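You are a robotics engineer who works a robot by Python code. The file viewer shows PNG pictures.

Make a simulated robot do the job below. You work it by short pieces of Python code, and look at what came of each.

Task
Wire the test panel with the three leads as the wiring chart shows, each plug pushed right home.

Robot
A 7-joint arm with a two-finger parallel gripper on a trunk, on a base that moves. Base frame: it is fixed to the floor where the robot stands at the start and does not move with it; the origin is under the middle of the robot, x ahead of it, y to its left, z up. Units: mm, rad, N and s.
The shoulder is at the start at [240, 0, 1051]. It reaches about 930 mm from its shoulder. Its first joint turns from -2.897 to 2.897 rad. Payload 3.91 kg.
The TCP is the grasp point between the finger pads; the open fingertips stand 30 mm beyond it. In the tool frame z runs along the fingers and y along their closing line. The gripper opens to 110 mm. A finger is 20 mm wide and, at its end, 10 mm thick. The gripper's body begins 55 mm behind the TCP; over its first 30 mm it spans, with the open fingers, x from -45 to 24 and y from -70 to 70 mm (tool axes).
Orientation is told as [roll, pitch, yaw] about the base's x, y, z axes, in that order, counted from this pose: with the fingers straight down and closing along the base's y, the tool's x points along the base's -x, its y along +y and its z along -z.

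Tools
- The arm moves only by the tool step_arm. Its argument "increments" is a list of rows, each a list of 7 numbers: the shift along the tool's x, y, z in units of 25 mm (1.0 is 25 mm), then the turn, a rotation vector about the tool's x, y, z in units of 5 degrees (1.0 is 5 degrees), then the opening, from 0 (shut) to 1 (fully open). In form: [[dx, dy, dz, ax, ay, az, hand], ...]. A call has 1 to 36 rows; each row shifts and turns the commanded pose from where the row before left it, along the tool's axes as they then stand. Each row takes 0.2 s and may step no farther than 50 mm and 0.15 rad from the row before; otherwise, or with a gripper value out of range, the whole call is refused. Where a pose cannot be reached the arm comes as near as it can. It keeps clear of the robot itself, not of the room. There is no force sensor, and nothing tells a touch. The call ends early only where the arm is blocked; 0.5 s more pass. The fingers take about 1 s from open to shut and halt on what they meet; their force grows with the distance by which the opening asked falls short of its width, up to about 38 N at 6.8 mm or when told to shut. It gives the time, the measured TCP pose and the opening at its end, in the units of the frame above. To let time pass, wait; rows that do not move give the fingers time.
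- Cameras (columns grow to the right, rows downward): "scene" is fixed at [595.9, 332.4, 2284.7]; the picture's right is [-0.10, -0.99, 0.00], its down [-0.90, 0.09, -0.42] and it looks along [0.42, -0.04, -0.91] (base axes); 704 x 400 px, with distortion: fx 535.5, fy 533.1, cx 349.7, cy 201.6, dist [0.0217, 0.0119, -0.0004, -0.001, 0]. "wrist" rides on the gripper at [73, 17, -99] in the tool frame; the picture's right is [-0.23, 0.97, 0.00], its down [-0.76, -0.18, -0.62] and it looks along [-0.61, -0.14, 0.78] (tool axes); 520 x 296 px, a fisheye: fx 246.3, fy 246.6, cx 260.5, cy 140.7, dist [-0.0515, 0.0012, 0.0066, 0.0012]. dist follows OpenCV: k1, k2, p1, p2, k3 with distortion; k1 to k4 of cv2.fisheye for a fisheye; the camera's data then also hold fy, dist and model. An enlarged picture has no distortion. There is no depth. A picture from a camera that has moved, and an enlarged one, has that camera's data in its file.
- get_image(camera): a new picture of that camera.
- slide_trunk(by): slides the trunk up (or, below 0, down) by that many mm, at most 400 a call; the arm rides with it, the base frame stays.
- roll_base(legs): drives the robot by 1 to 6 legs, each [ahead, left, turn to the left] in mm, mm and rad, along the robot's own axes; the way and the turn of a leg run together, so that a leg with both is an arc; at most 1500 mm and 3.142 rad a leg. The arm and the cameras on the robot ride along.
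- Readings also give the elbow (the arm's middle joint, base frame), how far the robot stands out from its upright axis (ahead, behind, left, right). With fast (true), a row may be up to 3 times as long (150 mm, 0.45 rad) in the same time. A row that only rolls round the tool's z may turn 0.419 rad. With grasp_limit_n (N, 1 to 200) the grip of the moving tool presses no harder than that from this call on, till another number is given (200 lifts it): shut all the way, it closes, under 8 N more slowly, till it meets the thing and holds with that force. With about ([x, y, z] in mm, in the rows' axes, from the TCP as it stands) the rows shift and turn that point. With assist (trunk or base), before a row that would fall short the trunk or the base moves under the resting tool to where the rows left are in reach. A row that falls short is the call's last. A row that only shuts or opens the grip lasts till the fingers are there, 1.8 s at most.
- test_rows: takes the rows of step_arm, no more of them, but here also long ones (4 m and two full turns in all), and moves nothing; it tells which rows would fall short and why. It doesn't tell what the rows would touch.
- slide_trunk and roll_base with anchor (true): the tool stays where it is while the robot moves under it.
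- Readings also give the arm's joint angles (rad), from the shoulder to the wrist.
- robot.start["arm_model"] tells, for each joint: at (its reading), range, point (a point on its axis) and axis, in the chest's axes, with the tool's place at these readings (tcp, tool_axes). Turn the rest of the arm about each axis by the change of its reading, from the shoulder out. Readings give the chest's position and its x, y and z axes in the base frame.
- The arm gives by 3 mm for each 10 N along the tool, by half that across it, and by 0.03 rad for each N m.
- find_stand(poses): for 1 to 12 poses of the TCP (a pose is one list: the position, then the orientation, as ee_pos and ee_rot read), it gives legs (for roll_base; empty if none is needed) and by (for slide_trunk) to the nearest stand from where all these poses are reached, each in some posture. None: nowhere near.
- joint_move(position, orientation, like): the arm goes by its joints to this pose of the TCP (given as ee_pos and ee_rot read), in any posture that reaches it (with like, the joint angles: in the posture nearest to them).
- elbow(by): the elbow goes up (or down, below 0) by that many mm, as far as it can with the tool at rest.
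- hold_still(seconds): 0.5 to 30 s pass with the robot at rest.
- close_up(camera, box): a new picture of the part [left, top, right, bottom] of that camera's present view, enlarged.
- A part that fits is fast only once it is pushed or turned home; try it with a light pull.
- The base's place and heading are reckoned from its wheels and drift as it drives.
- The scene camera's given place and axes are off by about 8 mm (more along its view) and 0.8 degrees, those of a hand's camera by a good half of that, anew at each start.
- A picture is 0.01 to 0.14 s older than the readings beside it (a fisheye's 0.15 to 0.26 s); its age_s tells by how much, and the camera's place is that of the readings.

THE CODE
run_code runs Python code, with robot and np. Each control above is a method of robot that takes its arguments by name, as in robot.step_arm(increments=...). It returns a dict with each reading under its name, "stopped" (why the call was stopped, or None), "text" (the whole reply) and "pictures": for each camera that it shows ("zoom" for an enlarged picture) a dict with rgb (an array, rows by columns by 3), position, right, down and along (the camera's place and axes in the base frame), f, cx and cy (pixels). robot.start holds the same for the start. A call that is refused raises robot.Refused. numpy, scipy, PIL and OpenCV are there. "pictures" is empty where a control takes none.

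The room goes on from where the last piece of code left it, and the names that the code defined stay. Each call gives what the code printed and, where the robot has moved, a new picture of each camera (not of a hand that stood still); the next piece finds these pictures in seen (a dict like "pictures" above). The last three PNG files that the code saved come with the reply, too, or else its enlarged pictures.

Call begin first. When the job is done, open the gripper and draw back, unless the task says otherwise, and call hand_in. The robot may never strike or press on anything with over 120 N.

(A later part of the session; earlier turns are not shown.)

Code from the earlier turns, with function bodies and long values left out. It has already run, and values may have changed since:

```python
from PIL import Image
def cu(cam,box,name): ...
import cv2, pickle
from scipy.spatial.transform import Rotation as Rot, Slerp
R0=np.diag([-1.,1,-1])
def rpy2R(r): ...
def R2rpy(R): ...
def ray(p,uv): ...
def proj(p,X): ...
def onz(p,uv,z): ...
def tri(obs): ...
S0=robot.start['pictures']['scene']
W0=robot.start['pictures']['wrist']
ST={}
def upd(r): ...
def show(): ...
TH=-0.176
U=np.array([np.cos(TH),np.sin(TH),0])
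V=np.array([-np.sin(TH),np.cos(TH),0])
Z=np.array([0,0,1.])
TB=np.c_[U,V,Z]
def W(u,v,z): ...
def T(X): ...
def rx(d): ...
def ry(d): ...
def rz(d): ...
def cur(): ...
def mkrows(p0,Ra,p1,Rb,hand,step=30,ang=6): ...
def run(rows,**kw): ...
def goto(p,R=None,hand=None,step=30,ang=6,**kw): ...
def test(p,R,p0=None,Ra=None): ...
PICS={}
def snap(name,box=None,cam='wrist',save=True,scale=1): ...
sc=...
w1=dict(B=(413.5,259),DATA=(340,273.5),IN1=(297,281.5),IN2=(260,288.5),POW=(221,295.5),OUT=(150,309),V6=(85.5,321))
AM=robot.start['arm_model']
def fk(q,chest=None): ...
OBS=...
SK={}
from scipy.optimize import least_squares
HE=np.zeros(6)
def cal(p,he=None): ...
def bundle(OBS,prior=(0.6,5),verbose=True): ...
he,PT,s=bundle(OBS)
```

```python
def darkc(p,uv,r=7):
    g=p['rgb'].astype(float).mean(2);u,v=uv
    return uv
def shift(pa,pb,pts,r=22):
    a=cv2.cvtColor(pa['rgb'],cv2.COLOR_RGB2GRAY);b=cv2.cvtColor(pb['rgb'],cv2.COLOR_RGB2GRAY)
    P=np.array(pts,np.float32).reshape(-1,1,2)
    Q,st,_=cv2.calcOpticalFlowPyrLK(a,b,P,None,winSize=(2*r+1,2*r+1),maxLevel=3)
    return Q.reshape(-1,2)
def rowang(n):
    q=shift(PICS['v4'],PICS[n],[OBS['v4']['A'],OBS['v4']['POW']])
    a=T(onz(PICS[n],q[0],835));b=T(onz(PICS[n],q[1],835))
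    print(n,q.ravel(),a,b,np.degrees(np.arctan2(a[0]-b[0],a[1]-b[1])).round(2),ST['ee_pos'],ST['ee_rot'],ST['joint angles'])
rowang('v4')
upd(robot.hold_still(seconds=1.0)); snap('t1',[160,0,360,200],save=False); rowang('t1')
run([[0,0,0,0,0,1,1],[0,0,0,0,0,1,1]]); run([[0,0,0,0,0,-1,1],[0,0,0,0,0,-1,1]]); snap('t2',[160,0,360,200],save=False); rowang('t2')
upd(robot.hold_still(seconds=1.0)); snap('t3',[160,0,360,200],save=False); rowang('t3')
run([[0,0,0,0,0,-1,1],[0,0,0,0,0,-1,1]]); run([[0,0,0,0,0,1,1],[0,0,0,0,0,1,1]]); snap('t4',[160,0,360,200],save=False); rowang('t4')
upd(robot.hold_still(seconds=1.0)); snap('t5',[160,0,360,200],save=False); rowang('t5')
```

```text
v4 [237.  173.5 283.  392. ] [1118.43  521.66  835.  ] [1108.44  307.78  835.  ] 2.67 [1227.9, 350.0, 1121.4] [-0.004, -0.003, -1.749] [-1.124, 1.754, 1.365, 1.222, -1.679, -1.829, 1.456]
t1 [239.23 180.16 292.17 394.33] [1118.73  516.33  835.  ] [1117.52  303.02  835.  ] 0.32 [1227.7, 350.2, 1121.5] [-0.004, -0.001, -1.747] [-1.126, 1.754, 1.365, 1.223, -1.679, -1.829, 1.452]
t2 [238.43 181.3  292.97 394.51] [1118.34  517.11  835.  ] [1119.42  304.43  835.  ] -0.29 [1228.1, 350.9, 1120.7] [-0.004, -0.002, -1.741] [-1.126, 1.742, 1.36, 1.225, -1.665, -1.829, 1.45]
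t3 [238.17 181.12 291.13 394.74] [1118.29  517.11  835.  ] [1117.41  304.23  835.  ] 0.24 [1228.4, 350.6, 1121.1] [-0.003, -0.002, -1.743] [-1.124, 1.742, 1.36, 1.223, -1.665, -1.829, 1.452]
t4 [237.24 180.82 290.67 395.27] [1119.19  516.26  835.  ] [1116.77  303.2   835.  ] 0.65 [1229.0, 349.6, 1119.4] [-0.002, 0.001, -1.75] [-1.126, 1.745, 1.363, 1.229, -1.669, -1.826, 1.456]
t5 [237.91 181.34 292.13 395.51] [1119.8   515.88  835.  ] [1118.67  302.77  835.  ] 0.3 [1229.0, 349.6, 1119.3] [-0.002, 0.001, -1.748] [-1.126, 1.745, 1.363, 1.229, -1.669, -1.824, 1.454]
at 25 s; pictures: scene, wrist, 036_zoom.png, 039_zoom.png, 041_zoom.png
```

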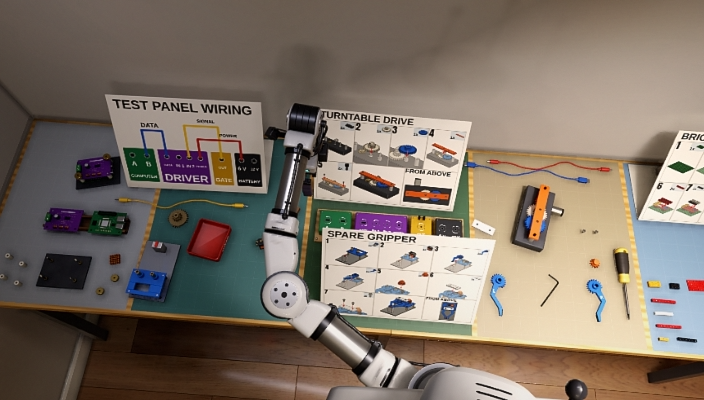

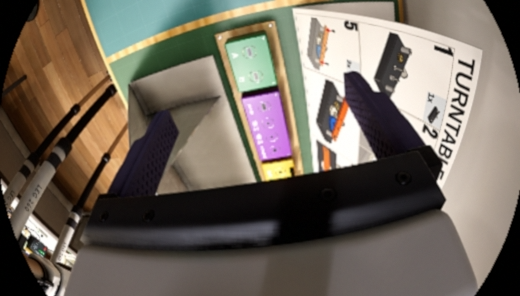

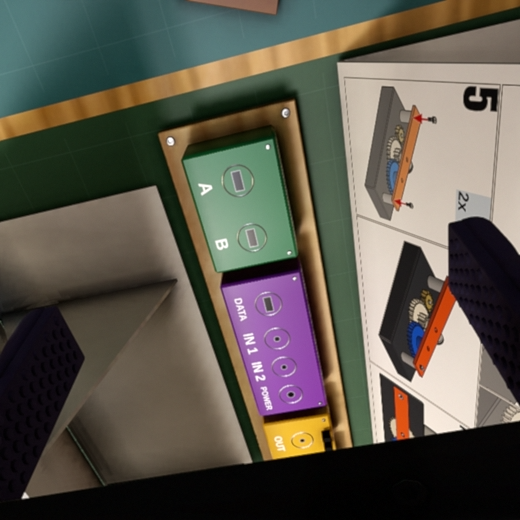

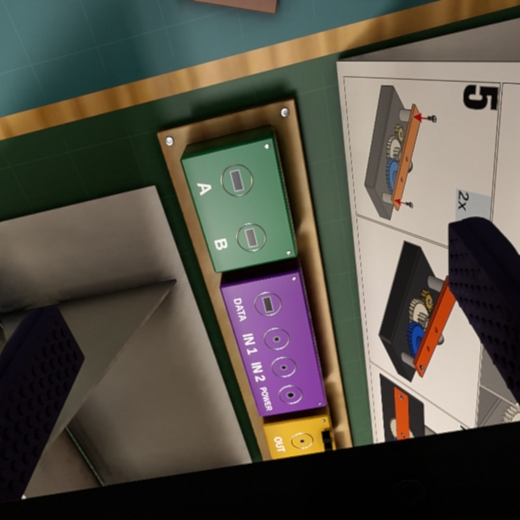

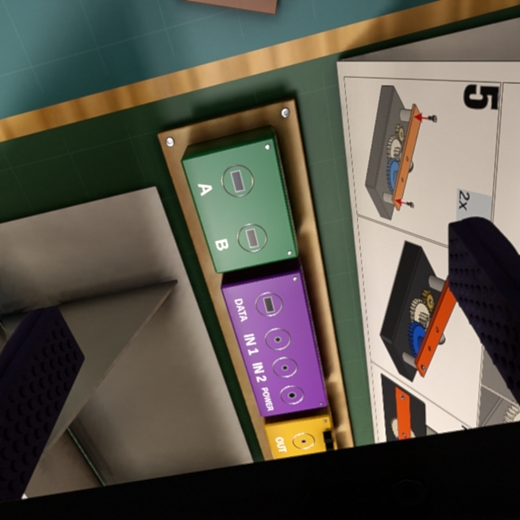

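```python
def settle(t=0.7): upd(robot.hold_still(seconds=t))
BX=[160,0,360,200]
def view(n,box=BX,save=False):
    settle(); snap(n,box,save=save); snap(n+'w',None,save=False)
view('c1')
goto(W(1170,470,1110),TB@rz(-45)@R0); view('c2')
goto(W(1130,400,1110),TB@R0); view('c3')
goto(W(1150,300,1110),TB@rz(45)@R0); view('c4')
goto(W(1150,180,1110),TB@rz(90)@R0); view('c5')
goto(W(1150,330,1110),TB@rx(-25)@rz(90)@R0); view('c6')
show()
def ortho(p,u0,u1,v0,v1,z,res=0.25):
    us=np.arange(u1,u0,-res);vs=np.arange(v1,v0,-res)
    G=us[:,None,None]*U+vs[None,:,None]*V+z*Z-p['position']
    c=[G@p['right'],G@p['down'],G@p['along']]
    mx=(c[0]/c[2]*p['f']+p['cx']).astype(np.float32);my=(c[1]/c[2]*p['f']+p['cy']).astype(np.float32)
    return cv2.remap(p['rgb'],mx,my,cv2.INTER_CUBIC),us,vs
Image.fromarray(np.vstack([ortho(PICS['c%d'%i],1085,1165,120,560,835,0.5)[0] for i in range(1,7)])).save('a.png')
```

```text
at [1168.89  469.82 1110.9 ] err [-1.11 -0.18  0.9 ] ang [ 0.14  0.1  -0.03] w 109.9
at [1130.47  401.44 1108.8 ] err [ 0.47  1.44 -1.2 ] ang [-0.29 -0.3   0.29] w 109.9
at [1151.17  298.78 1109.3 ] err [ 1.17 -1.22 -0.7 ] ang [-0.09 -0.07  0.09] w 109.9
at [1148.91  180.15 1112.7 ] err [-1.09  0.15  2.7 ] ang [ 0.38  0.17 -0.04] w 109.9
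at [1144.67  329.62 1108.2 ] err [-5.33 -0.38 -1.8 ] ang [-0.44 -0.29  0.07] w 109.9
{'time_s': 39.4, 'ee_pos': [1184.8, 124.2, 1108.2], 'ee_rot': [-0.008, 0.44, 1.392], 'gripper_width': 109.9, 'joint angles': [-1.058, 1.688, 1.351, 1.552, -2.066, -1.562, -2.115], 'elbow': [907.0, 405.0, 1211.9], 'robot x, y, heading': [418.3, 183.4, -0.163], 'trunk travel left (down, up)': [-675.0, 8.0], 'stands out': [837.0, 340.0, 358.0, 340.0]}
at 39 s; pictures: scene, wrist, a.png
```

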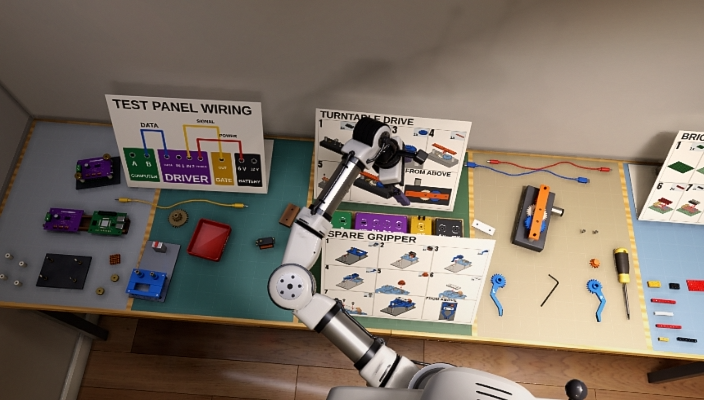

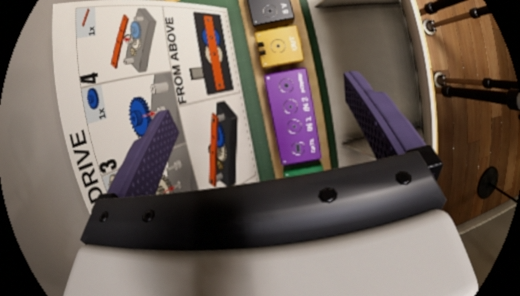

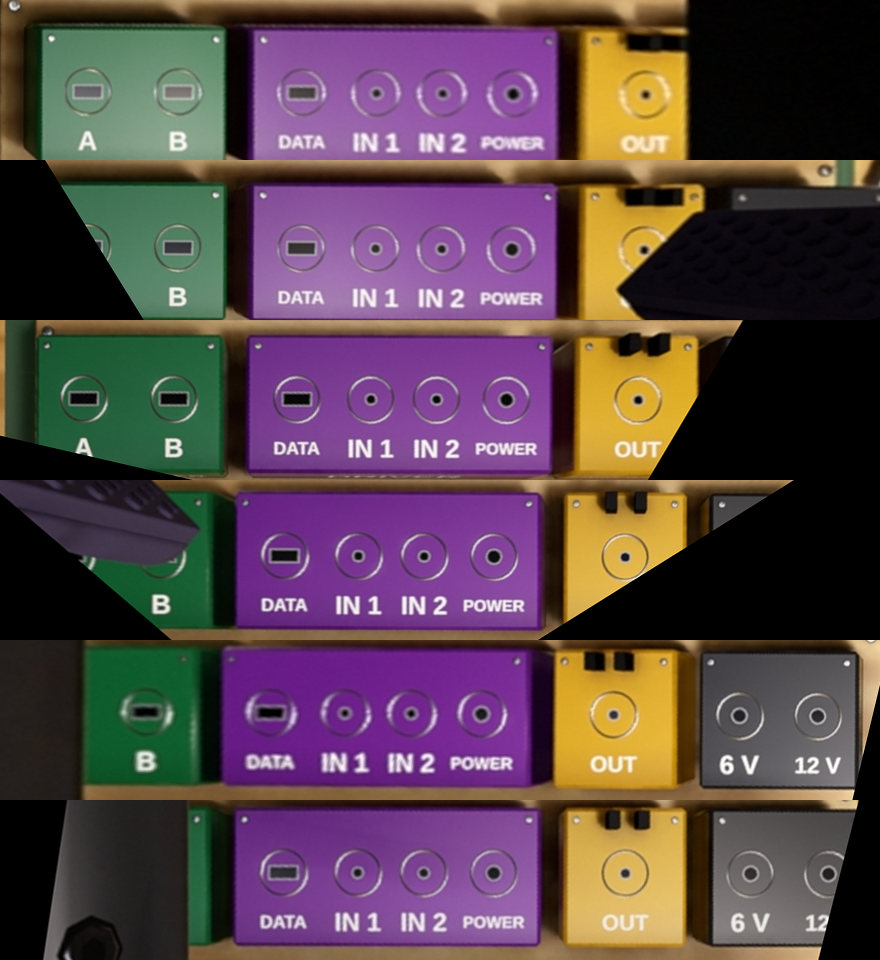

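```python
def symc(p,X,z,rad=5,srch=3,res=0.125):
    t=T(X);m=rad+srch*2+1
    im,us,vs=ortho(p,t[0]-m,t[0]+m,t[1]-m,t[1]+m,z,res)
    g=im.astype(np.float32).mean(2); n=g.shape[0]; c=np.array([n//2,n//2],float); k=int(rad/res)
    for it in range(3):
        ci=np.round(c).astype(int); tp=g[ci[0]-k:ci[0]+k+1,ci[1]-k:ci[1]+k+1][::-1,::-1].copy()
        mm=cv2.matchTemplate(g,tp,cv2.TM_CCOEFF_NORMED); _,sc_,_,loc=cv2.minMaxLoc(mm)
        c=(ci+np.array([loc[1]+k,loc[0]+k]))/2
    P=W(us[0]-c[0]*res,vs[0]-c[1]*res,z)
    return proj(p,P),sc_
ap={'c1':dict(A=(88,92),B=(178,92),DATA=(302,93),IN1=(376,93),IN2=(442,93),POW=(513,94),OUT=(645,95)),
'c2':dict(B=(178,248),DATA=(301,248),IN1=(375,249),IN2=(441,249),POW=(512,249)),
'c3':dict(A=(84,398),B=(174,399),DATA=(297,399),IN1=(370,399),IN2=(436,399),POW=(506,400),OUT=(638,400)),
'c4':dict(DATA=(284,556),IN1=(358,556),IN2=(424,556),POW=(494,556),OUT=(625,557)),
'c5':dict(B=(146,711),DATA=(270,713),IN1=(344,713),IN2=(411,714),POW=(481,714),OUT=(613,715),V6=(739,716),V12=(818,716)),
'c6':dict(DATA=(283,873),IN1=(357,873),IN2=(423,873),POW=(494,873),OUT=(625,873),V6=(750,874))}
OB={}
for n in ap:
    OB[n]={}
    for k,(x,y) in ap[n].items():
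        uv,s_=symc(PICS[n],W(1165-(y%160)*.5,560-x*.5,835),835,rad=9 if k in('A','B','DATA') else 5); OB[n][k]=uv
        if s_<.85: print(n,k,s_)
HE=np.zeros(6)
he,PT,s=bundle(OB); print(s.fun)
```

```text
c1 B 0.8089983463287354
he [ 0.13  0.4  -0.23  1.36  0.52  1.33] sd [0.1  0.11 0.1  0.86 0.71 0.45] rms 0.42136487792326255
A [1124.08  518.24  845.02]
B [1124.25  474.34  846.44]
DATA [1124.34  414.89  846.79]
IN1 [1124.47  379.19  846.89]
IN2 [1124.56  347.41  846.85]
OUT [1124.84  250.04  846.4 ]
POW [1124.63  313.6   846.84]
V6 [1125.07  188.9   845.44]
[ 0.23  0.05  0.27  0.74  0.14  0.49  0.19  0.31  0.13  0.18  0.13  0.01  0.12 -0.52 -0.04 -0.56 -0.14 -0.55 -0.09 -0.46 -0.02 -0.49 -0.03 -0.47  0.05 -0.15
  0.38  0.21  0.43  0.05  0.25 -0.07  0.07 -0.05 -0.04 -0.11 -0.09 -0.4  -0.76  0.34 -0.76  0.37 -0.84  0.29 -0.9   0.27 -1.1   0.05 -0.14 -0.58 -0.02  0.05
 -0.05  0.19 -0.06  0.35 -0.11  0.49 -0.31  0.78 -0.69  0.13  0.6  -0.32  0.71 -0.25  0.76 -0.15  0.78 -0.13  0.84  0.05  0.71 -0.13  0.15  0.47 -0.27  0.19
  0.07  0.19]
at 39 s; pictures: none, as the robot has not moved
```

```python
HE=he
def big(n,s=2): 
    im=Image.fromarray(PICS[n]['rgb']); return np.array(im.resize((im.width*s,im.height*s),Image.LANCZOS))
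Image.fromarray(np.vstack([big('c1w'),big('c2w')])).save('a.png')
Image.fromarray(np.vstack([big('c3w'),big('c4w')])).save('b.png')
Image.fromarray(np.vstack([big('c5w'),big('c6w')])).save('c.png')
```

```text
at 39 s; pictures: a.png, b.png, c.png
```

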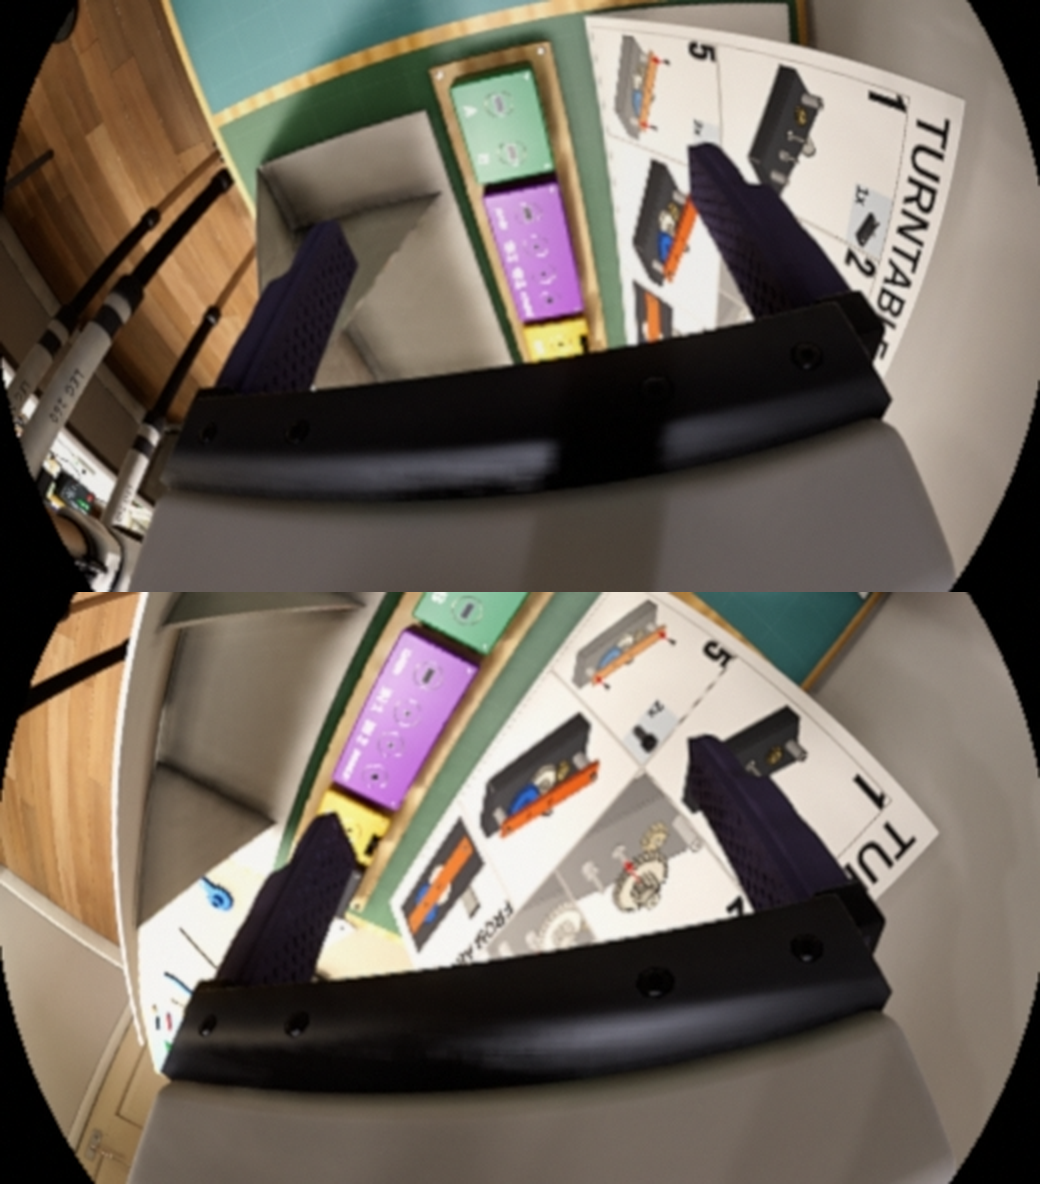

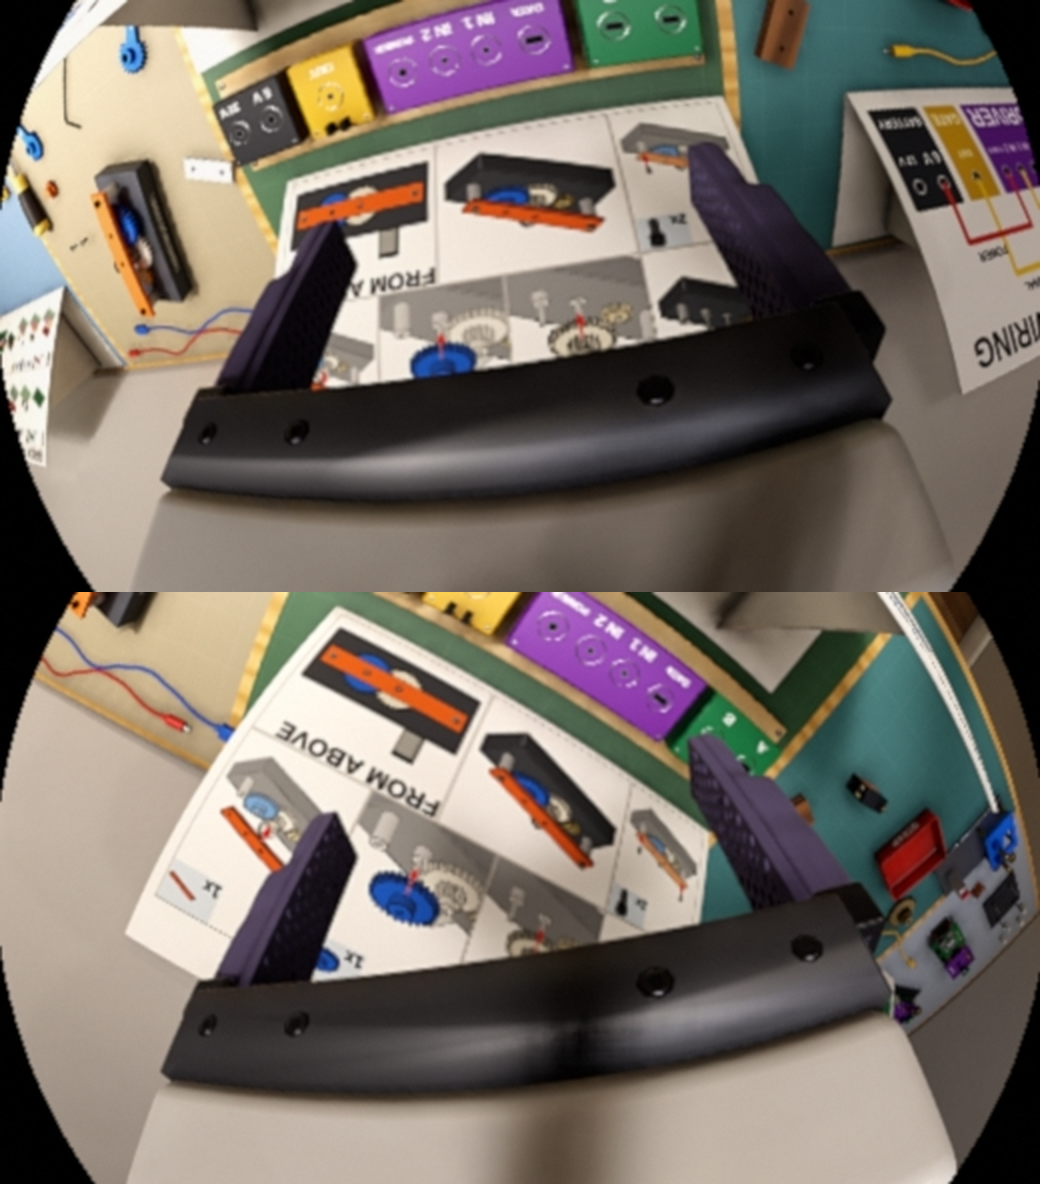

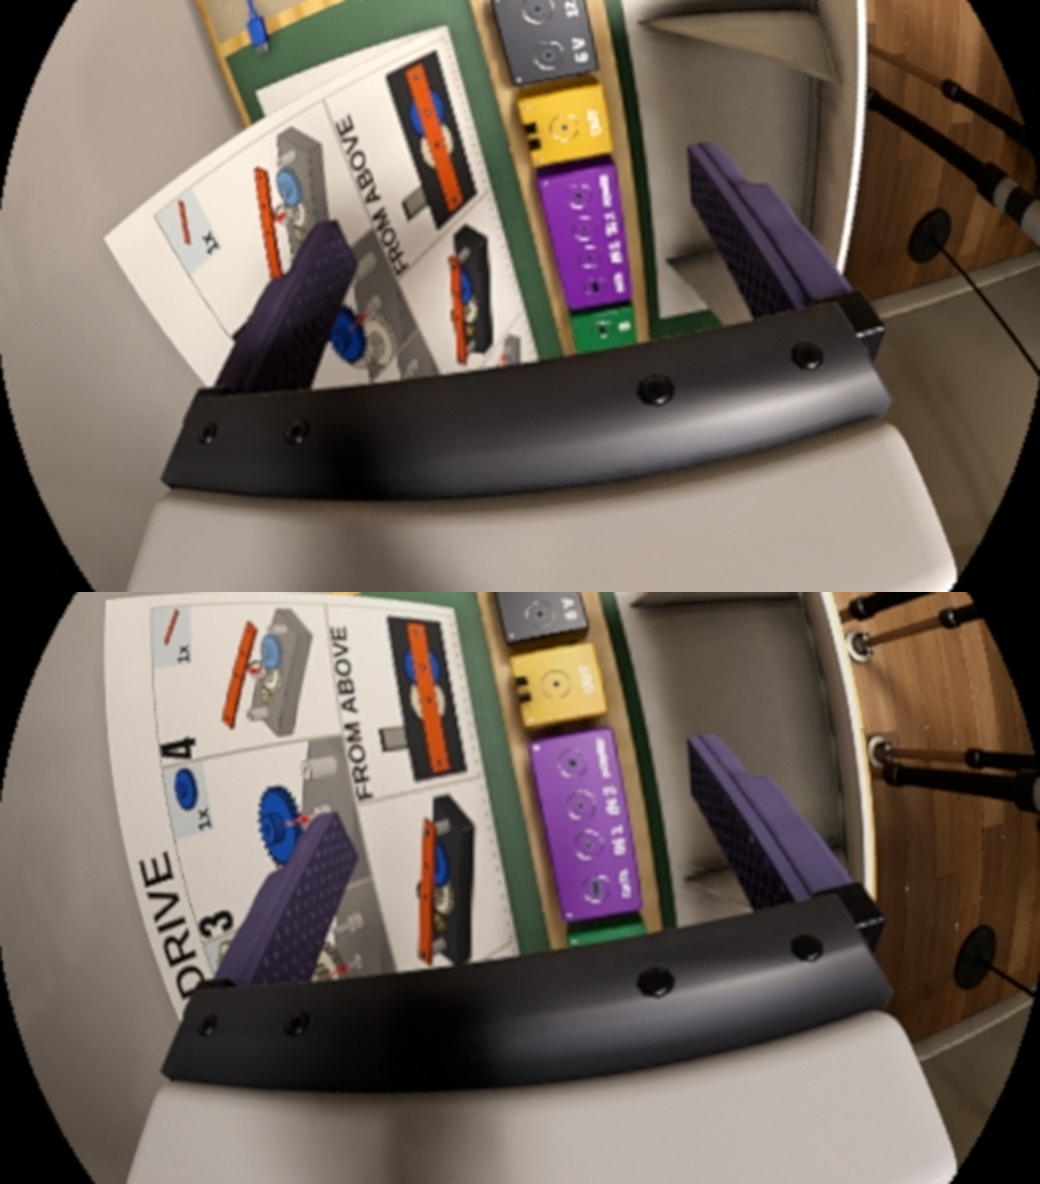

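```python
def o2(n,x,y): return (cal(PICS[n]),((x-.5)/2,((y%592)-.5)/2))
G={}
for n,o in dict(tt_bl=[o2('c1w',585,17),o2('c3w',723,97)],tt_br=[o2('c3w',289,181),o2('c4w',338,607),o2('c5w',446,27),o2('c6w',453,607)],
  tt_tl=[o2('c1w',965,100),o2('c2w',939,833)],tt_tr=[o2('c4w',125,936),o2('c5w',104,238),o2('c6w',105,601)],
  sg_tl=[(cal(PICS['v1w']),(414.5,18.5)),o2('c4w',997,810)],sg_tr=[(cal(PICS['v1w']),(61,106)),o2('c2w',141,1043)],
  foot_l=[o2('c1w',427,111),o2('c4w',771,692),o2('c5w',659,318)],
  board=[o2('c1w',550,42),o2('c3w',705,64)],board2=[o2('c1w',430,68),o2('c4w',787,736)],
  bplug=[o2('c4w',225,733),o2('c5w',259,33)],ch_br=[o2('c3w',846,92),(S0,(262,193))]).items():
    X,e=tri(o);G[n]=X;print(n,T(X),np.round(e,1))
cor=[(sc[k],PT[k]) for k in sc]+[((S0,(314,200)),G['tt_bl']),((S0,(452,212)),G['tt_br']),((S0,(316,108)),G['tt_tl']),((S0,(472,121.5)),G['tt_tr']),((S0,(322,228)),G['sg_tl']),((S0,(496,240)),G['sg_tr'])]
def calS(p,he=None):
    he=HS if he is None else he
    return dict(cal(dict(p,cam='wrist'),he),cam='scene')
def res(x): return np.r_[np.ravel([(proj(calS(p,x),X)-uv)*535/p['f']*(3 if p['f']>1000 else .7) for (p,uv),X in cor]),x[:3]/.8*.5,x[3:]/8*.5]
s=least_squares(res,np.zeros(6));HS=s.x;print(HS,s.fun)
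for n,uv in dict(frontL=(130,316),frontM=(380,331),frontR=(640,354),backL=(270,138),backR=(620,161),sg_bl=(321,313),sg_br=(472,324),tt_bl=(314,200),tt_br=(452,212),ch_bl=(128,187),ch_br=(262,193),yl=(123,200),yr=(239,206),bl=(471,165),br=(583,180),rl=(494,163),rr=(606,169)).items(): print(' ',n,T(onz(calS(S0),uv,802)))
```

```text
tt_bl [1206.57  569.7   805.41] [0.1 0.1]
tt_br [1199.41  152.15  804.97] [0.7 1.6 0.4 2.2]
tt_tl [1358.73  567.43 1061.79] [0.2 0.2]
tt_tr [1350.47  148.31 1062.85] [0.3 0.3 0.4]
sg_tl [1012.66  511.28 1066.2 ] [0.8 0.8]
sg_tr [1014.69  110.23 1065.93] [0.8 0.8]
foot_l [1054.36  516.3   802.3 ] [0.6 1.7 1.2]
board [1173.31  553.77  808.11] [0.2 0.2]
board2 [1072.73  556.15  812.85] [1.1 1.1]
bplug [1353.28   95.67  820.22] [0.6 0.6]
ch_br [1244.41  764.85  734.67] [7.5 7.5]
[-0.19  0.93 -0.53 -4.86 -0.2  23.45] [-0.11  0.65  0.1   0.01  0.03 -0.15 -0.11 -0.02 -0.08 -0.11 -0.04 -0.02  0.01 -0.08  0.59  0.3  -0.53 -0.92  0.34 -0.39 -0.17 -0.35  0.3  -0.15  1.72 -0.27
 -3.14 -0.26 -0.12  0.58 -0.33 -0.3  -0.01  1.47]
  frontL [ 818.03 1025.24  802.  ]
  frontM [829.19 349.5  802.  ]
  frontR [ 824.94 -343.92  802.  ]
  backL [1408.15  727.77  802.  ]
  backR [1417.64 -372.17  802.  ]
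  sg_bl [865.41 513.08 802.  ]
  sg_br [868.   100.36 802.  ]
  tt_bl [1203.99  567.27  802.  ]
  tt_br [1198.81  152.99  802.  ]
  ch_bl [1200.42 1126.28  802.  ]
  ch_br [1214.16  725.42  802.  ]
  yl [1156.79 1130.27  802.  ]
  yr [1165.77  787.11  802.  ]
  bl [1364.48   93.16  802.  ]
  br [1340.4  -249.84  802.  ]
  rl [1377.66   21.32  802.  ]
  rr [1385.22 -325.09  802.  ]
at 39 s; pictures: none, as the robot has not moved
```

```python
def frame(z,x):
    z=np.array(z,float);z/=np.linalg.norm(z);x=np.array(x,float);x=x-(x@z)*z;x/=np.linalg.norm(x);return np.c_[x,np.cross(z,x),z]
SC=calS(S0)['position']
P=W(1080,150,1250);d=(P-SC)/np.linalg.norm(P-SC)
zt=-V-(-V@d)*d
for sgn in (1,-1):
    Rs=frame(zt,sgn*np.cross(d,zt)); print(sgn,T(Rs[:,0]),T(Rs[:,2])); test(P,Rs)
```

```text
1 [-0.88 -0.   -0.47] [-0.11 -0.97  0.21]
every row is in reach
-1 [0.88 0.   0.47] [-0.11 -0.97  0.21]
every row is in reach
at 39 s; pictures: scene, wrist
```

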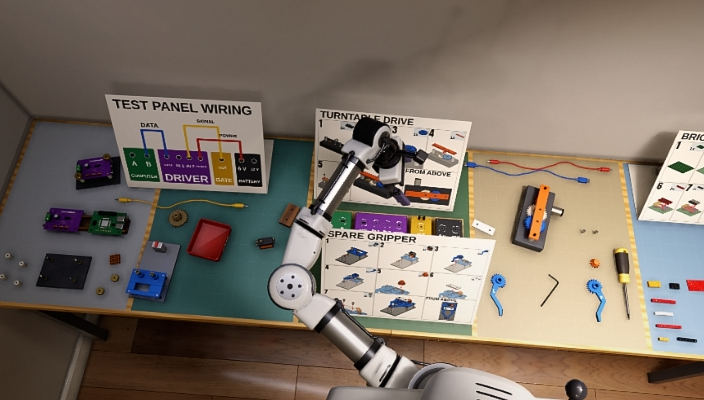

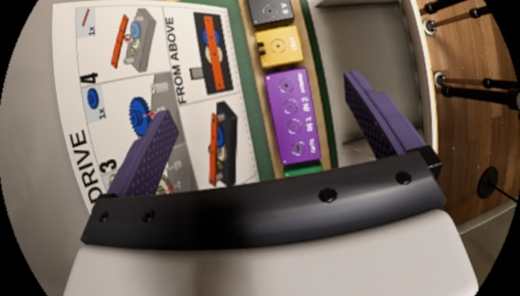

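```python
goto(W(1120,300,1230))
Rs=frame(zt,np.cross(d,zt)); goto(P,Rs,hand=0.1); settle(); show()
def toolview(n,xr=(-110,140),zr=(-290,50),axes=(0,2),res=0.4,off=0):
    P,R=cur(); p0=calS(S0); a,b=axes
    def pt(i,j):
        t=np.zeros(3);t[a]=i;t[b]=j;t[3-a-b]=off;return P+R@t
    c=np.array([proj(p0,pt(i,j)) for i in xr for j in zr]); box=[*np.maximum(c.min(0),0),*np.minimum(c.max(0),[704,400])]
    p=calS(snap(n,[int(x) for x in box],cam='scene',save=False))
    xs=np.arange(*xr,res);zs=np.arange(*zr,res)
    Gd=P+R[:,3-a-b]*off+xs[:,None,None]*R[:,a]+zs[None,:,None]*R[:,b]-p['position']
    c=[Gd@p['right'],Gd@p['down'],Gd@p['along']]
    im=cv2.remap(p['rgb'],(c[0]/c[2]*p['f']+p['cx']).astype(np.float32),(c[1]/c[2]*p['f']+p['cy']).astype(np.float32),cv2.INTER_CUBIC)
    st=50 if zr[1]-zr[0]>200 else 10
    for x in range(int(np.ceil(xr[0]/st)*st),xr[1],st):
        i=int((x-xr[0])/res); im[i,::4]=(0,255,255); cv2.putText(im,str(x),(2,i-2),0,.4,(0,255,255))
    for z in range(int(np.ceil(zr[0]/st)*st),zr[1],st):
        j=int((z-zr[0])/res); im[::4,j]=(0,255,255); cv2.putText(im,str(z),(j+2,12),0,.4,(0,255,255))
    Image.fromarray(im).save(n+'.png')
toolview('g1')
```

```text
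at [1125.5   303.76 1229.4 ] err [ 5.5   3.76 -0.6 ] ang [0. 0. 0.] w 109.9
at [1079.82  147.14 1248.8 ] err [-0.18 -2.86 -1.2 ] ang [0.09 0.04 0.16] w 11.0
{'time_s': 46.7, 'ee_pos': [1089.1, -44.3, 1248.8], 'ee_rot': [-1.812, -0.49, -0.174], 'gripper_width': 11.0, 'joint angles': [-0.693, 0.887, 0.684, 1.841, -2.29, -1.185, -0.328], 'elbow': [921.7, 278.3, 953.7], 'robot x, y, heading': [418.3, 183.4, -0.163], 'trunk travel left (down, up)': [-675.0, 8.0], 'stands out': [778.0, 340.0, 340.0, 340.0]}
at 47 s; pictures: scene, wrist, g1.png
```

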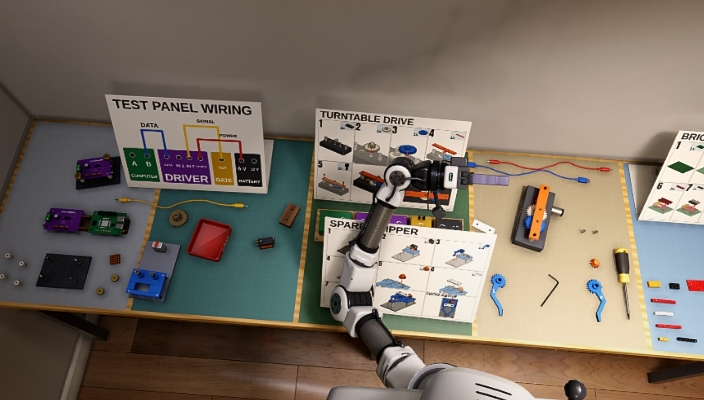

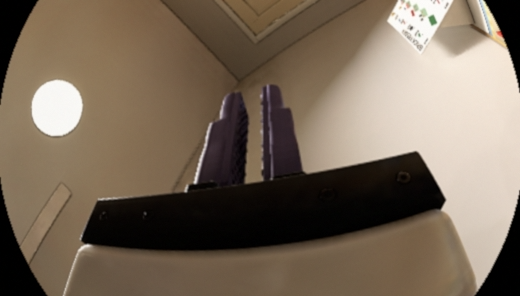

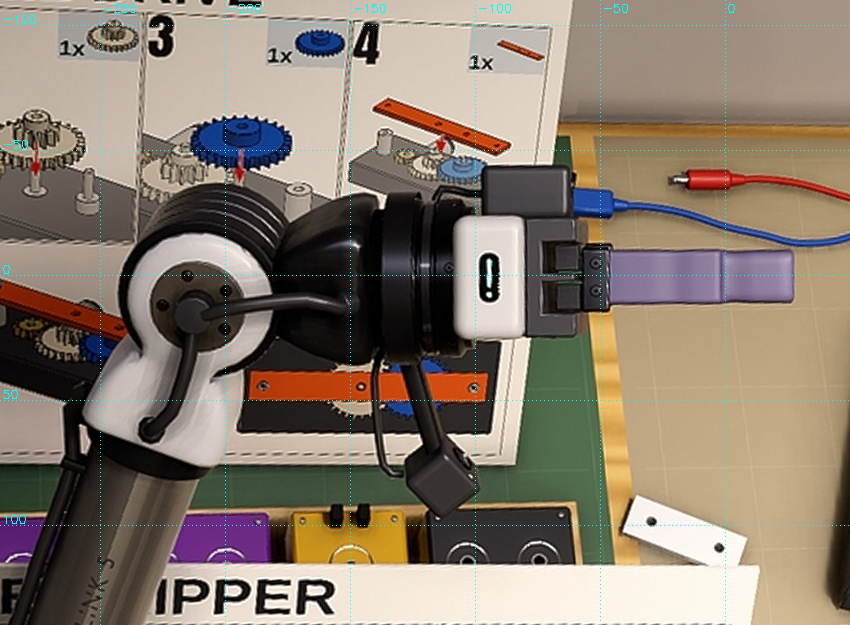

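```python
r=upd(robot.elbow(by=250)); show(); settle(1.0)
print([T(x) for x in fk(ST['joint angles'])[2]])
p=snap('s1',[300,190,520,340],cam='scene')
```

```text
{'time_s': 48.1, 'ee_pos': [1088.6, -45.9, 1249.7], 'ee_rot': [-1.813, -0.487, -0.171], 'gripper_width': 11.0, 'joint angles': [-0.99, 1.237, 1.169, 1.841, -2.833, -0.941, 0.086], 'elbow': [912.4, 376.9, 1054.4], 'robot x, y, heading': [418.4, 183.4, -0.163], 'trunk travel left (down, up)': [-675.0, 8.0], 'stands out': [776.0, 340.0, 350.0, 340.0]}
[array([ 620.17,  259.32, 1258.6 ]), array([ 620.17,  259.32, 1158.6 ]), array([ 674.92,  345.44, 1123.23]), array([ 832.48,  532.8 , 1053.72]), array([ 935.88,  489.  , 1097.33]), array([1102.21,  346.09, 1206.04]), array([1094.59,  278.13, 1220.98])]
at 49 s; pictures: scene, wrist, s1.png
```

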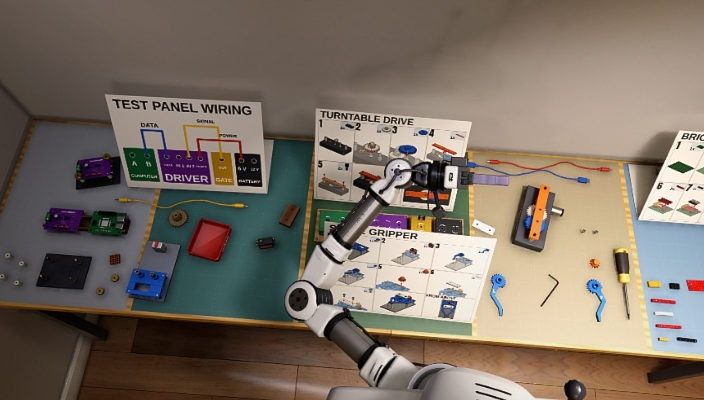

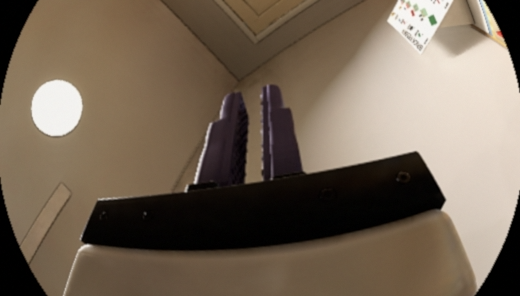

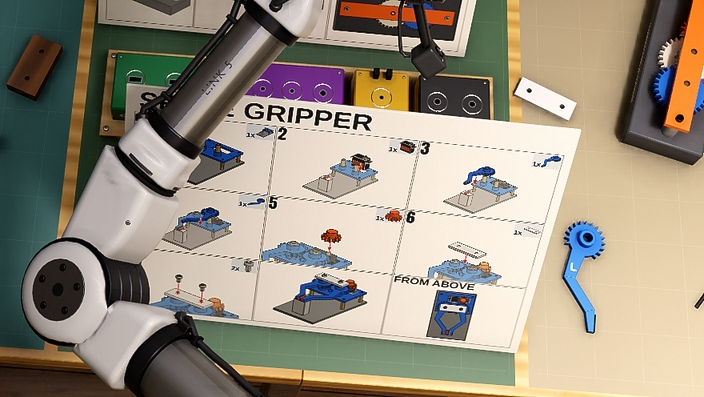

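```python
LIM=np.array(AM['range'])
def chest(): return (np.array(ST['chest position']),np.array(ST['chest axes']).T)
AX=[np.array(a)/np.linalg.norm(a) for a in AM['axis']];PO=[np.array(p) for p in AM['point']]
def fk2(q,ch):
    c,C=ch;R=C.copy();t=c.copy();pts=[];ax=[]
    for i in range(7):
        pts.append(R@PO[i]+t);ax.append(R@AX[i])
        Ri=cv2.Rodrigues(AX[i]*(q[i]-AM['at'][i]))[0]
        t=t+R@(PO[i]-Ri@PO[i]);R=R@Ri
    return R@np.array(AM['tcp'])+t,R@np.array(AM['tool_axes']).T,np.array(pts),np.array(ax)
def ik(q,p,R,ch,it=30,elb=None):
    q=np.array(q,float)
    for _ in range(it):
        a,Ra,pts,ax=fk2(q,ch)
        e=np.r_[(p-a)/1000,cv2.Rodrigues(R@Ra.T)[0].ravel()*.3]
        if np.linalg.norm(e)<2e-5: break
        J=np.r_[np.cross(ax,a-pts).T/1000,ax.T*.3]
        free=np.ones(7)
        for k in range(3):
            Jf=J*free;dq=Jf.T@np.linalg.solve(Jf@Jf.T+1e-5*np.eye(6),e)
            bad=((q+dq<LIM[:,0])&(dq<0)&(q<=LIM[:,0]+1e-6))|((q+dq>LIM[:,1])&(dq>0)&(q>=LIM[:,1]-1e-6))
            if not bad.any(): break
            free[bad]=0
        dq*=min(1,.2/max(np.abs(dq).max(),1e-9));q=np.clip(q+dq,LIM[:,0],LIM[:,1])
    return q,np.linalg.norm(e)*1000
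def simpath(q,wps,ch):
    out=[np.array(q,float)];p0,Ra=fk2(q,ch)[:2];err=0
    for p,R in wps:
        rv=Rot.from_matrix(Ra.T@R).as_rotvec();n=max(1,int(np.linalg.norm(p-p0)/15),int(np.degrees(np.linalg.norm(rv))/3))
        for i in range(1,n+1):
            q,e=ik(q,p0+(p-p0)*i/n,Ra@Rot.from_rotvec(rv*i/n).as_matrix(),ch);out.append(q);err=max(err,e)
        p0,Ra=p,R
    return np.array(out),err
ch=chest()
q0=PICS['c6']['q'];qs,e=simpath(q0,[(W(1120,300,1230),PICS['c6']['ee'][1]),(P,Rs)],ch);print(qs[-1],e,PICS['g1']['q'])
for a,b in [('c1','c2'),('c2','c3'),('c3','c4'),('c4','c5'),('c5','c6'),('v1','v2')]:
    qs,e=simpath(PICS[a]['q'],[PICS[b]['ee']],ch);print(qs[-1],e,PICS[b]['q'])
p=calS(PICS['s1'])
for n,uv,z in [('tl',(126,83),1066),('tr',(581,130),1066),('br',(514,353),802)]: print(n,T(onz(p,uv,z)))
print('POW',T(onz(p,(321,92),846.5)),'OUT',T(onz(p,(380,98),846.5)))
```

```text
[-0.7   0.89  0.68  1.83 -2.3  -1.19 -0.32] 0.00018543682343671693 [-0.693, 0.887, 0.684, 1.841, -2.29, -1.185, -0.328]
[-1.03  1.76  1.39  1.34 -1.71 -1.79  0.47] 1.8960125709835897e-05 [-1.031, 1.754, 1.389, 1.337, -1.709, -1.791, 0.466]
[-1.09  1.79  1.38  1.6  -1.8  -1.74 -0.55] 1.4733196884443374e-05 [-1.089, 1.812, 1.405, 1.6, -1.82, -1.717, -0.538]
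[-0.89  1.89  1.49  1.59 -1.9  -1.65 -1.5 ] 2.0484325093456328e-05 [-0.894, 1.894, 1.484, 1.588, -1.894, -1.648, -1.494]
[-0.66  1.99  1.58  1.57 -1.99 -1.57 -2.46] 2.9830276101470853e-05 [-0.663, 1.929, 1.522, 1.576, -1.93, -1.621, -2.48]
[-1.06  1.69  1.35  1.55 -2.07 -1.56 -2.12] 0.0007147124017547168 [-1.058, 1.688, 1.351, 1.552, -2.066, -1.562, -2.115]
[-0.7   2.16  1.75  1.59 -2.17 -1.41 -2.33] 0.0013243311034249249 [-0.719, 1.958, 1.543, 1.588, -1.958, -1.588, -2.429]
tl [1028.96  513.5  1066.  ]
tr [1017.01   97.2  1066.  ]
br [869.19 101.6  802.  ]
POW [1125.83  315.83  846.5 ] OUT [1124.09  251.73  846.5 ]
at 49 s; pictures: none, as the robot has not moved
```

```python
def boxo(lo,hi): lo=np.array(lo,float);hi=np.array(hi,float);return ((lo+hi)/2,np.eye(3),(hi-lo)/2)
def plate(bl,br,tl,th=4):
    bl,br,tl=map(np.array,(bl,br,tl));a=br-bl;b=tl-bl;la=np.linalg.norm(a);a=a/la;b=b-(b@a)*a;lb=np.linalg.norm(b);b=b/lb
    return (bl+a*la/2+b*lb/2,np.c_[a,b,np.cross(a,b)],np.array([la/2,lb/2,th/2]))
OBST=dict(table=boxo((825,-1500,740),(1420,1350,802)),wall=boxo((1425,-1500,0),(1600,1500,2500)),
 front=plate((884.,514,802),(869,97,802),(1031,514,1066)),back=plate((1206.6,570,805),(1199.4,150,805),(1358.7,567,1062)),
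 chart=plate((1200.,1128,802),(1214,723,802),(1350,1132,1064)),brick=plate((1195.,-385,802),(1195,-800,802),(1345,-385,1064)),
 panel=boxo((1083,135,802),(1165,546,846.5)),turn=boxo((1085,-150,802),(1300,-20,875)),
 gus1=boxo((930,425,802),(1000,445,900)),gus2=boxo((920,175,802),(990,195,900)))
SHIFT=[np.zeros(3)]
def spheres(q,ch,w):
    a,R,pts,ax=fk2(q,ch);S=[];N=[]
    def seg(p,q_,r,n,name):
        for t in np.linspace(0,1,n): S.append(np.r_[p+(q_-p)*t,r]);N.append(name)
    seg(pts[1],pts[1]+ax[2]*300,48,10,'upper');seg(pts[3]-ax[3]*25,pts[3]+ax[3]*25,58,3,'elbow')
    seg(pts[3],pts[4],50,4,'fore');seg(pts[4],pts[5],38,12,'fore');seg(pts[5]-ax[5]*25,pts[5]+ax[5]*25,42,3,'wrist')
    t=lambda *x:a+R@np.array(x,float)
    seg(t(0,0,-190),t(0,0,-120),38,4,'neck')
    for y in(-66,-33,0,33,66):
        for x in(-21,21): seg(t(x,y,-59),t(x,y,-106),4,3,'body')
    for y in(-40,0,40): seg(t(-41,y,-62),t(-41,y,-96),4,2,'motor')
    seg(t(81,10,-113),t(81,28,-113),17,2,'cam');seg(t(40,12,-125),t(76,17,-133),8,3,'cam')
    for s in(-1,1):
        for x in(-8,8):
            for y in(2,8): seg(t(x,s*(w/2+y),28),t(x,s*(w/2+y+(8 if y>5 else 0)),-50),2,4,'finger')
    return np.array(S),N
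def clear(q,ch,w,skip=()):
    S,N=spheres(q,ch,w);X=S[:,:3]@TB-SHIFT[0];out={}
    for k,(c,A,h) in OBST.items():
        d=np.abs((X-c)@A)-h;sd=np.linalg.norm(np.maximum(d,0),axis=1)+np.minimum(d.max(1),0)-S[:,3]
        for n in set(N):
            if (n,k) in skip: continue
            out[(n,k)]=min(sd[i] for i in range(len(N)) if N[i]==n)
    return out
def pathclear(qs,ch,w,skip=(),top=3):
    best={}
    for q in qs:
        for k,v in clear(q,ch,w,skip).items(): best[k]=min(best.get(k,1e9),v)
    return [(k[0]+'-'+k[1],round(float(v),1)) for k,v in sorted(best.items(),key=lambda x:x[1])[:top]]
def plan(wps,q=None,ch=None,w=None,skip=(),pr=True):
    q=ST['joint angles'] if q is None else q;ch=ch or chest();w=ST['gripper_width'] if w is None else w
    qs,e=simpath(q,wps,ch);c=pathclear(qs,ch,w,skip,4);m=np.minimum(qs-LIM[:,0],LIM[:,1]-qs).min(0)
    if pr: print('plan err %.1f'%e,'q',qs[-1],'limit margin',m.min().round(2),'j',m.argmin()+1,'elbow',T(fk2(qs[-1],ch)[2][3]),c)
    return qs,e,c
def go(p,R=None,hand=None,mind=15,skip=(),step=30,ang=6,**kw):
    p=np.array(p,float);R=cur()[1] if R is None else R
    w=max(ST['gripper_width'],110*(hand if hand is not None else 0))
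    qs,e,c=plan([(p,R)],w=w,skip=skip,pr=False)
    if e>2 or c[0][1]<mind: raise RuntimeError('unsafe %s %s'%(e,c))
    r=goto(p,R,hand,step,ang,**kw)
    dq=np.abs(qs[-1]-ST['joint angles']).max()
    print('   clear',c[:2],'dq %.2f'%dq)
    if r.get('stopped'): raise RuntimeError('stopped '+str(r['stopped']))
    return r
print(pathclear([PICS['g1']['q']],ch,11),pathclear([ST['joint angles']],ch,11))
qs,e,c=plan([(W(1120,330,1200),TB@R0)])
qs,e,c=plan([(W(1080,200,1300),Rs),(W(1120,330,1200),TB@R0)])
```

```text
[('fore-front', -10.8), ('elbow-gus1', 19.3), ('elbow-front', 20.7)] [('fore-front', 37.4), ('cam-front', 80.8), ('elbow-front', 93.5)]
plan err 0.0 q [-1.02  2.16  1.5   1.56 -2.16 -1.64 -0.56] limit margin 0.0 j 2 elbow [ 802.    496.91 1361.96] [('fore-front', 37.4), ('cam-front', 80.8), ('elbow-front', 93.5), ('wrist-front', 104.0)]
plan err 0.0 q [-1.02  2.16  1.5   1.56 -2.16 -1.64 -0.56] limit margin 0.0 j 5 elbow [ 802.    496.91 1361.96] [('fore-front', 37.4), ('cam-front', 80.8), ('elbow-front', 93.5), ('wrist-front', 104.0)]
at 49 s; pictures: none, as the robot has not moved
```

```python
go(W(1120,330,1160),TB@R0,hand=1.0)
def base(): x,y,h=ST['robot x, y, heading'];return np.r_[T([x,y,0])[:2],h-TH]
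def rollto(u,v,h=0,**kw):
    x,y,hd=ST['robot x, y, heading'];d=W(u,v,0)[:2]-[x,y];c,s=np.cos(hd),np.sin(hd)
    legs=[[float(c*d[0]+s*d[1]),float(-s*d[0]+c*d[1]),0]]
    dh=h+TH-hd
    if abs(dh)>0.02: legs.append([0,0,float(dh)])
    r=upd(robot.roll_base(legs=legs,**kw));print('base',base());return r
rollto(450,-130); show()
go(W(1230,-100,1060),TB@R0); view('l1',[150,0,370,220],True); show()
```

```text
at [1121.23  329.51 1159.7 ] err [ 1.23 -0.49 -0.3 ] ang [-0.13 -0.09  0.06] w 109.9
   clear [('fore-front', 37.4), ('cam-front', 80.8)] dq 0.20
base [ 454.99 -133.4     0.02]
{'time_s': 57.0, 'ee_pos': [1163.5, -264.5, 1160.8], 'ee_rot': [-0.004, -0.002, -0.175], 'gripper_width': 109.9, 'joint angles': [-1.012, 1.963, 1.401, 1.628, -1.979, -1.7, -0.663], 'elbow': [901.7, -22.1, 1301.2], 'robot x, y, heading': [424.6, -211.0, -0.158], 'trunk travel left (down, up)': [-675.0, 7.0], 'stands out': [792.0, 340.0, 340.0, 340.0]}
at [1231.21  -99.87 1059.8 ] err [ 1.21  0.13 -0.2 ] ang [-0.25 -0.07  0.06] w 109.9
   clear [('elbow-front', 123.5), ('wrist-wall', 136.2)] dq 0.01
{'time_s': 58.9, 'ee_pos': [1194.9, -313.8, 1059.9], 'ee_rot': [-0.004, -0.002, -0.175], 'gripper_width': 109.9, 'joint angles': [-0.864, 1.85, 1.566, 1.607, -1.852, -1.56, -0.728], 'elbow': [946.3, -49.3, 1256.7], 'robot x, y, heading': [424.6, -211.3, -0.158], 'trunk travel left (down, up)': [-675.0, 7.0], 'stands out': [831.0, 340.0, 340.0, 340.0]}
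at 59 s; pictures: scene, wrist, l1.png
```

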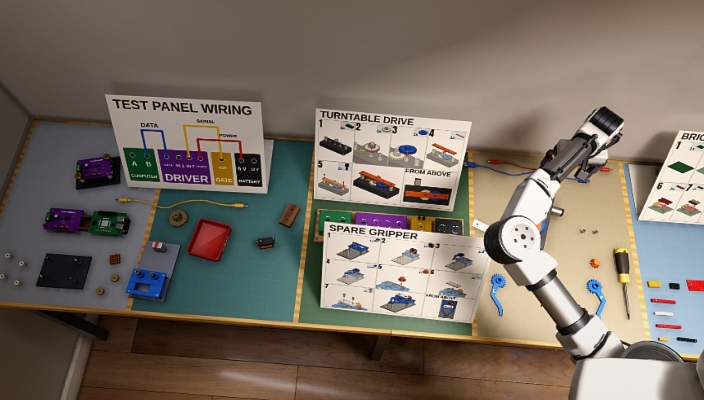

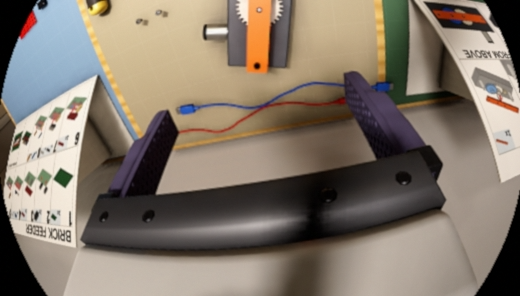

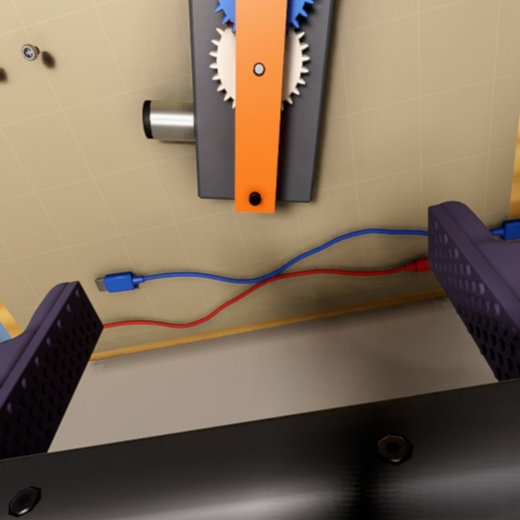

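```python
im=Image.fromarray(W0['rgb']).crop((150,120,400,200)).resize((1000,320),Image.LANCZOS)
p=snap('s2',[0,60,110,150],cam='scene',save=False)
Image.fromarray(np.vstack([np.array(im)[:,:704],p['rgb']])).save('a.png')
go(W(1300,-230,1000),TB@rz(40)@R0); view('l2',[150,0,370,220],True); show()
Image.fromarray(np.vstack([big('l1w'),big('l2w')])).save('b.png')
```

```text
at [1298.2  -231.57  998.2 ] err [-1.8  -1.57 -1.8 ] ang [0.48 0.21 0.11] w 109.9
   clear [('body-wall', 62.5), ('motor-wall', 63.9)] dq 0.01
{'time_s': 61.4, 'ee_pos': [1237.1, -455.3, 998.6], 'ee_rot': [0.007, 0.0, 0.521], 'gripper_width': 109.9, 'joint angles': [-0.454, 1.778, 1.724, 1.292, -1.813, -1.491, -1.494], 'elbow': [1006.6, -179.7, 1228.6], 'robot x, y, heading': [424.6, -211.3, -0.158], 'trunk travel left (down, up)': [-675.0, 7.0], 'stands out': [899.0, 340.0, 340.0, 340.0]}
at 61 s; pictures: scene, wrist, a.png, l2.png, b.png
```

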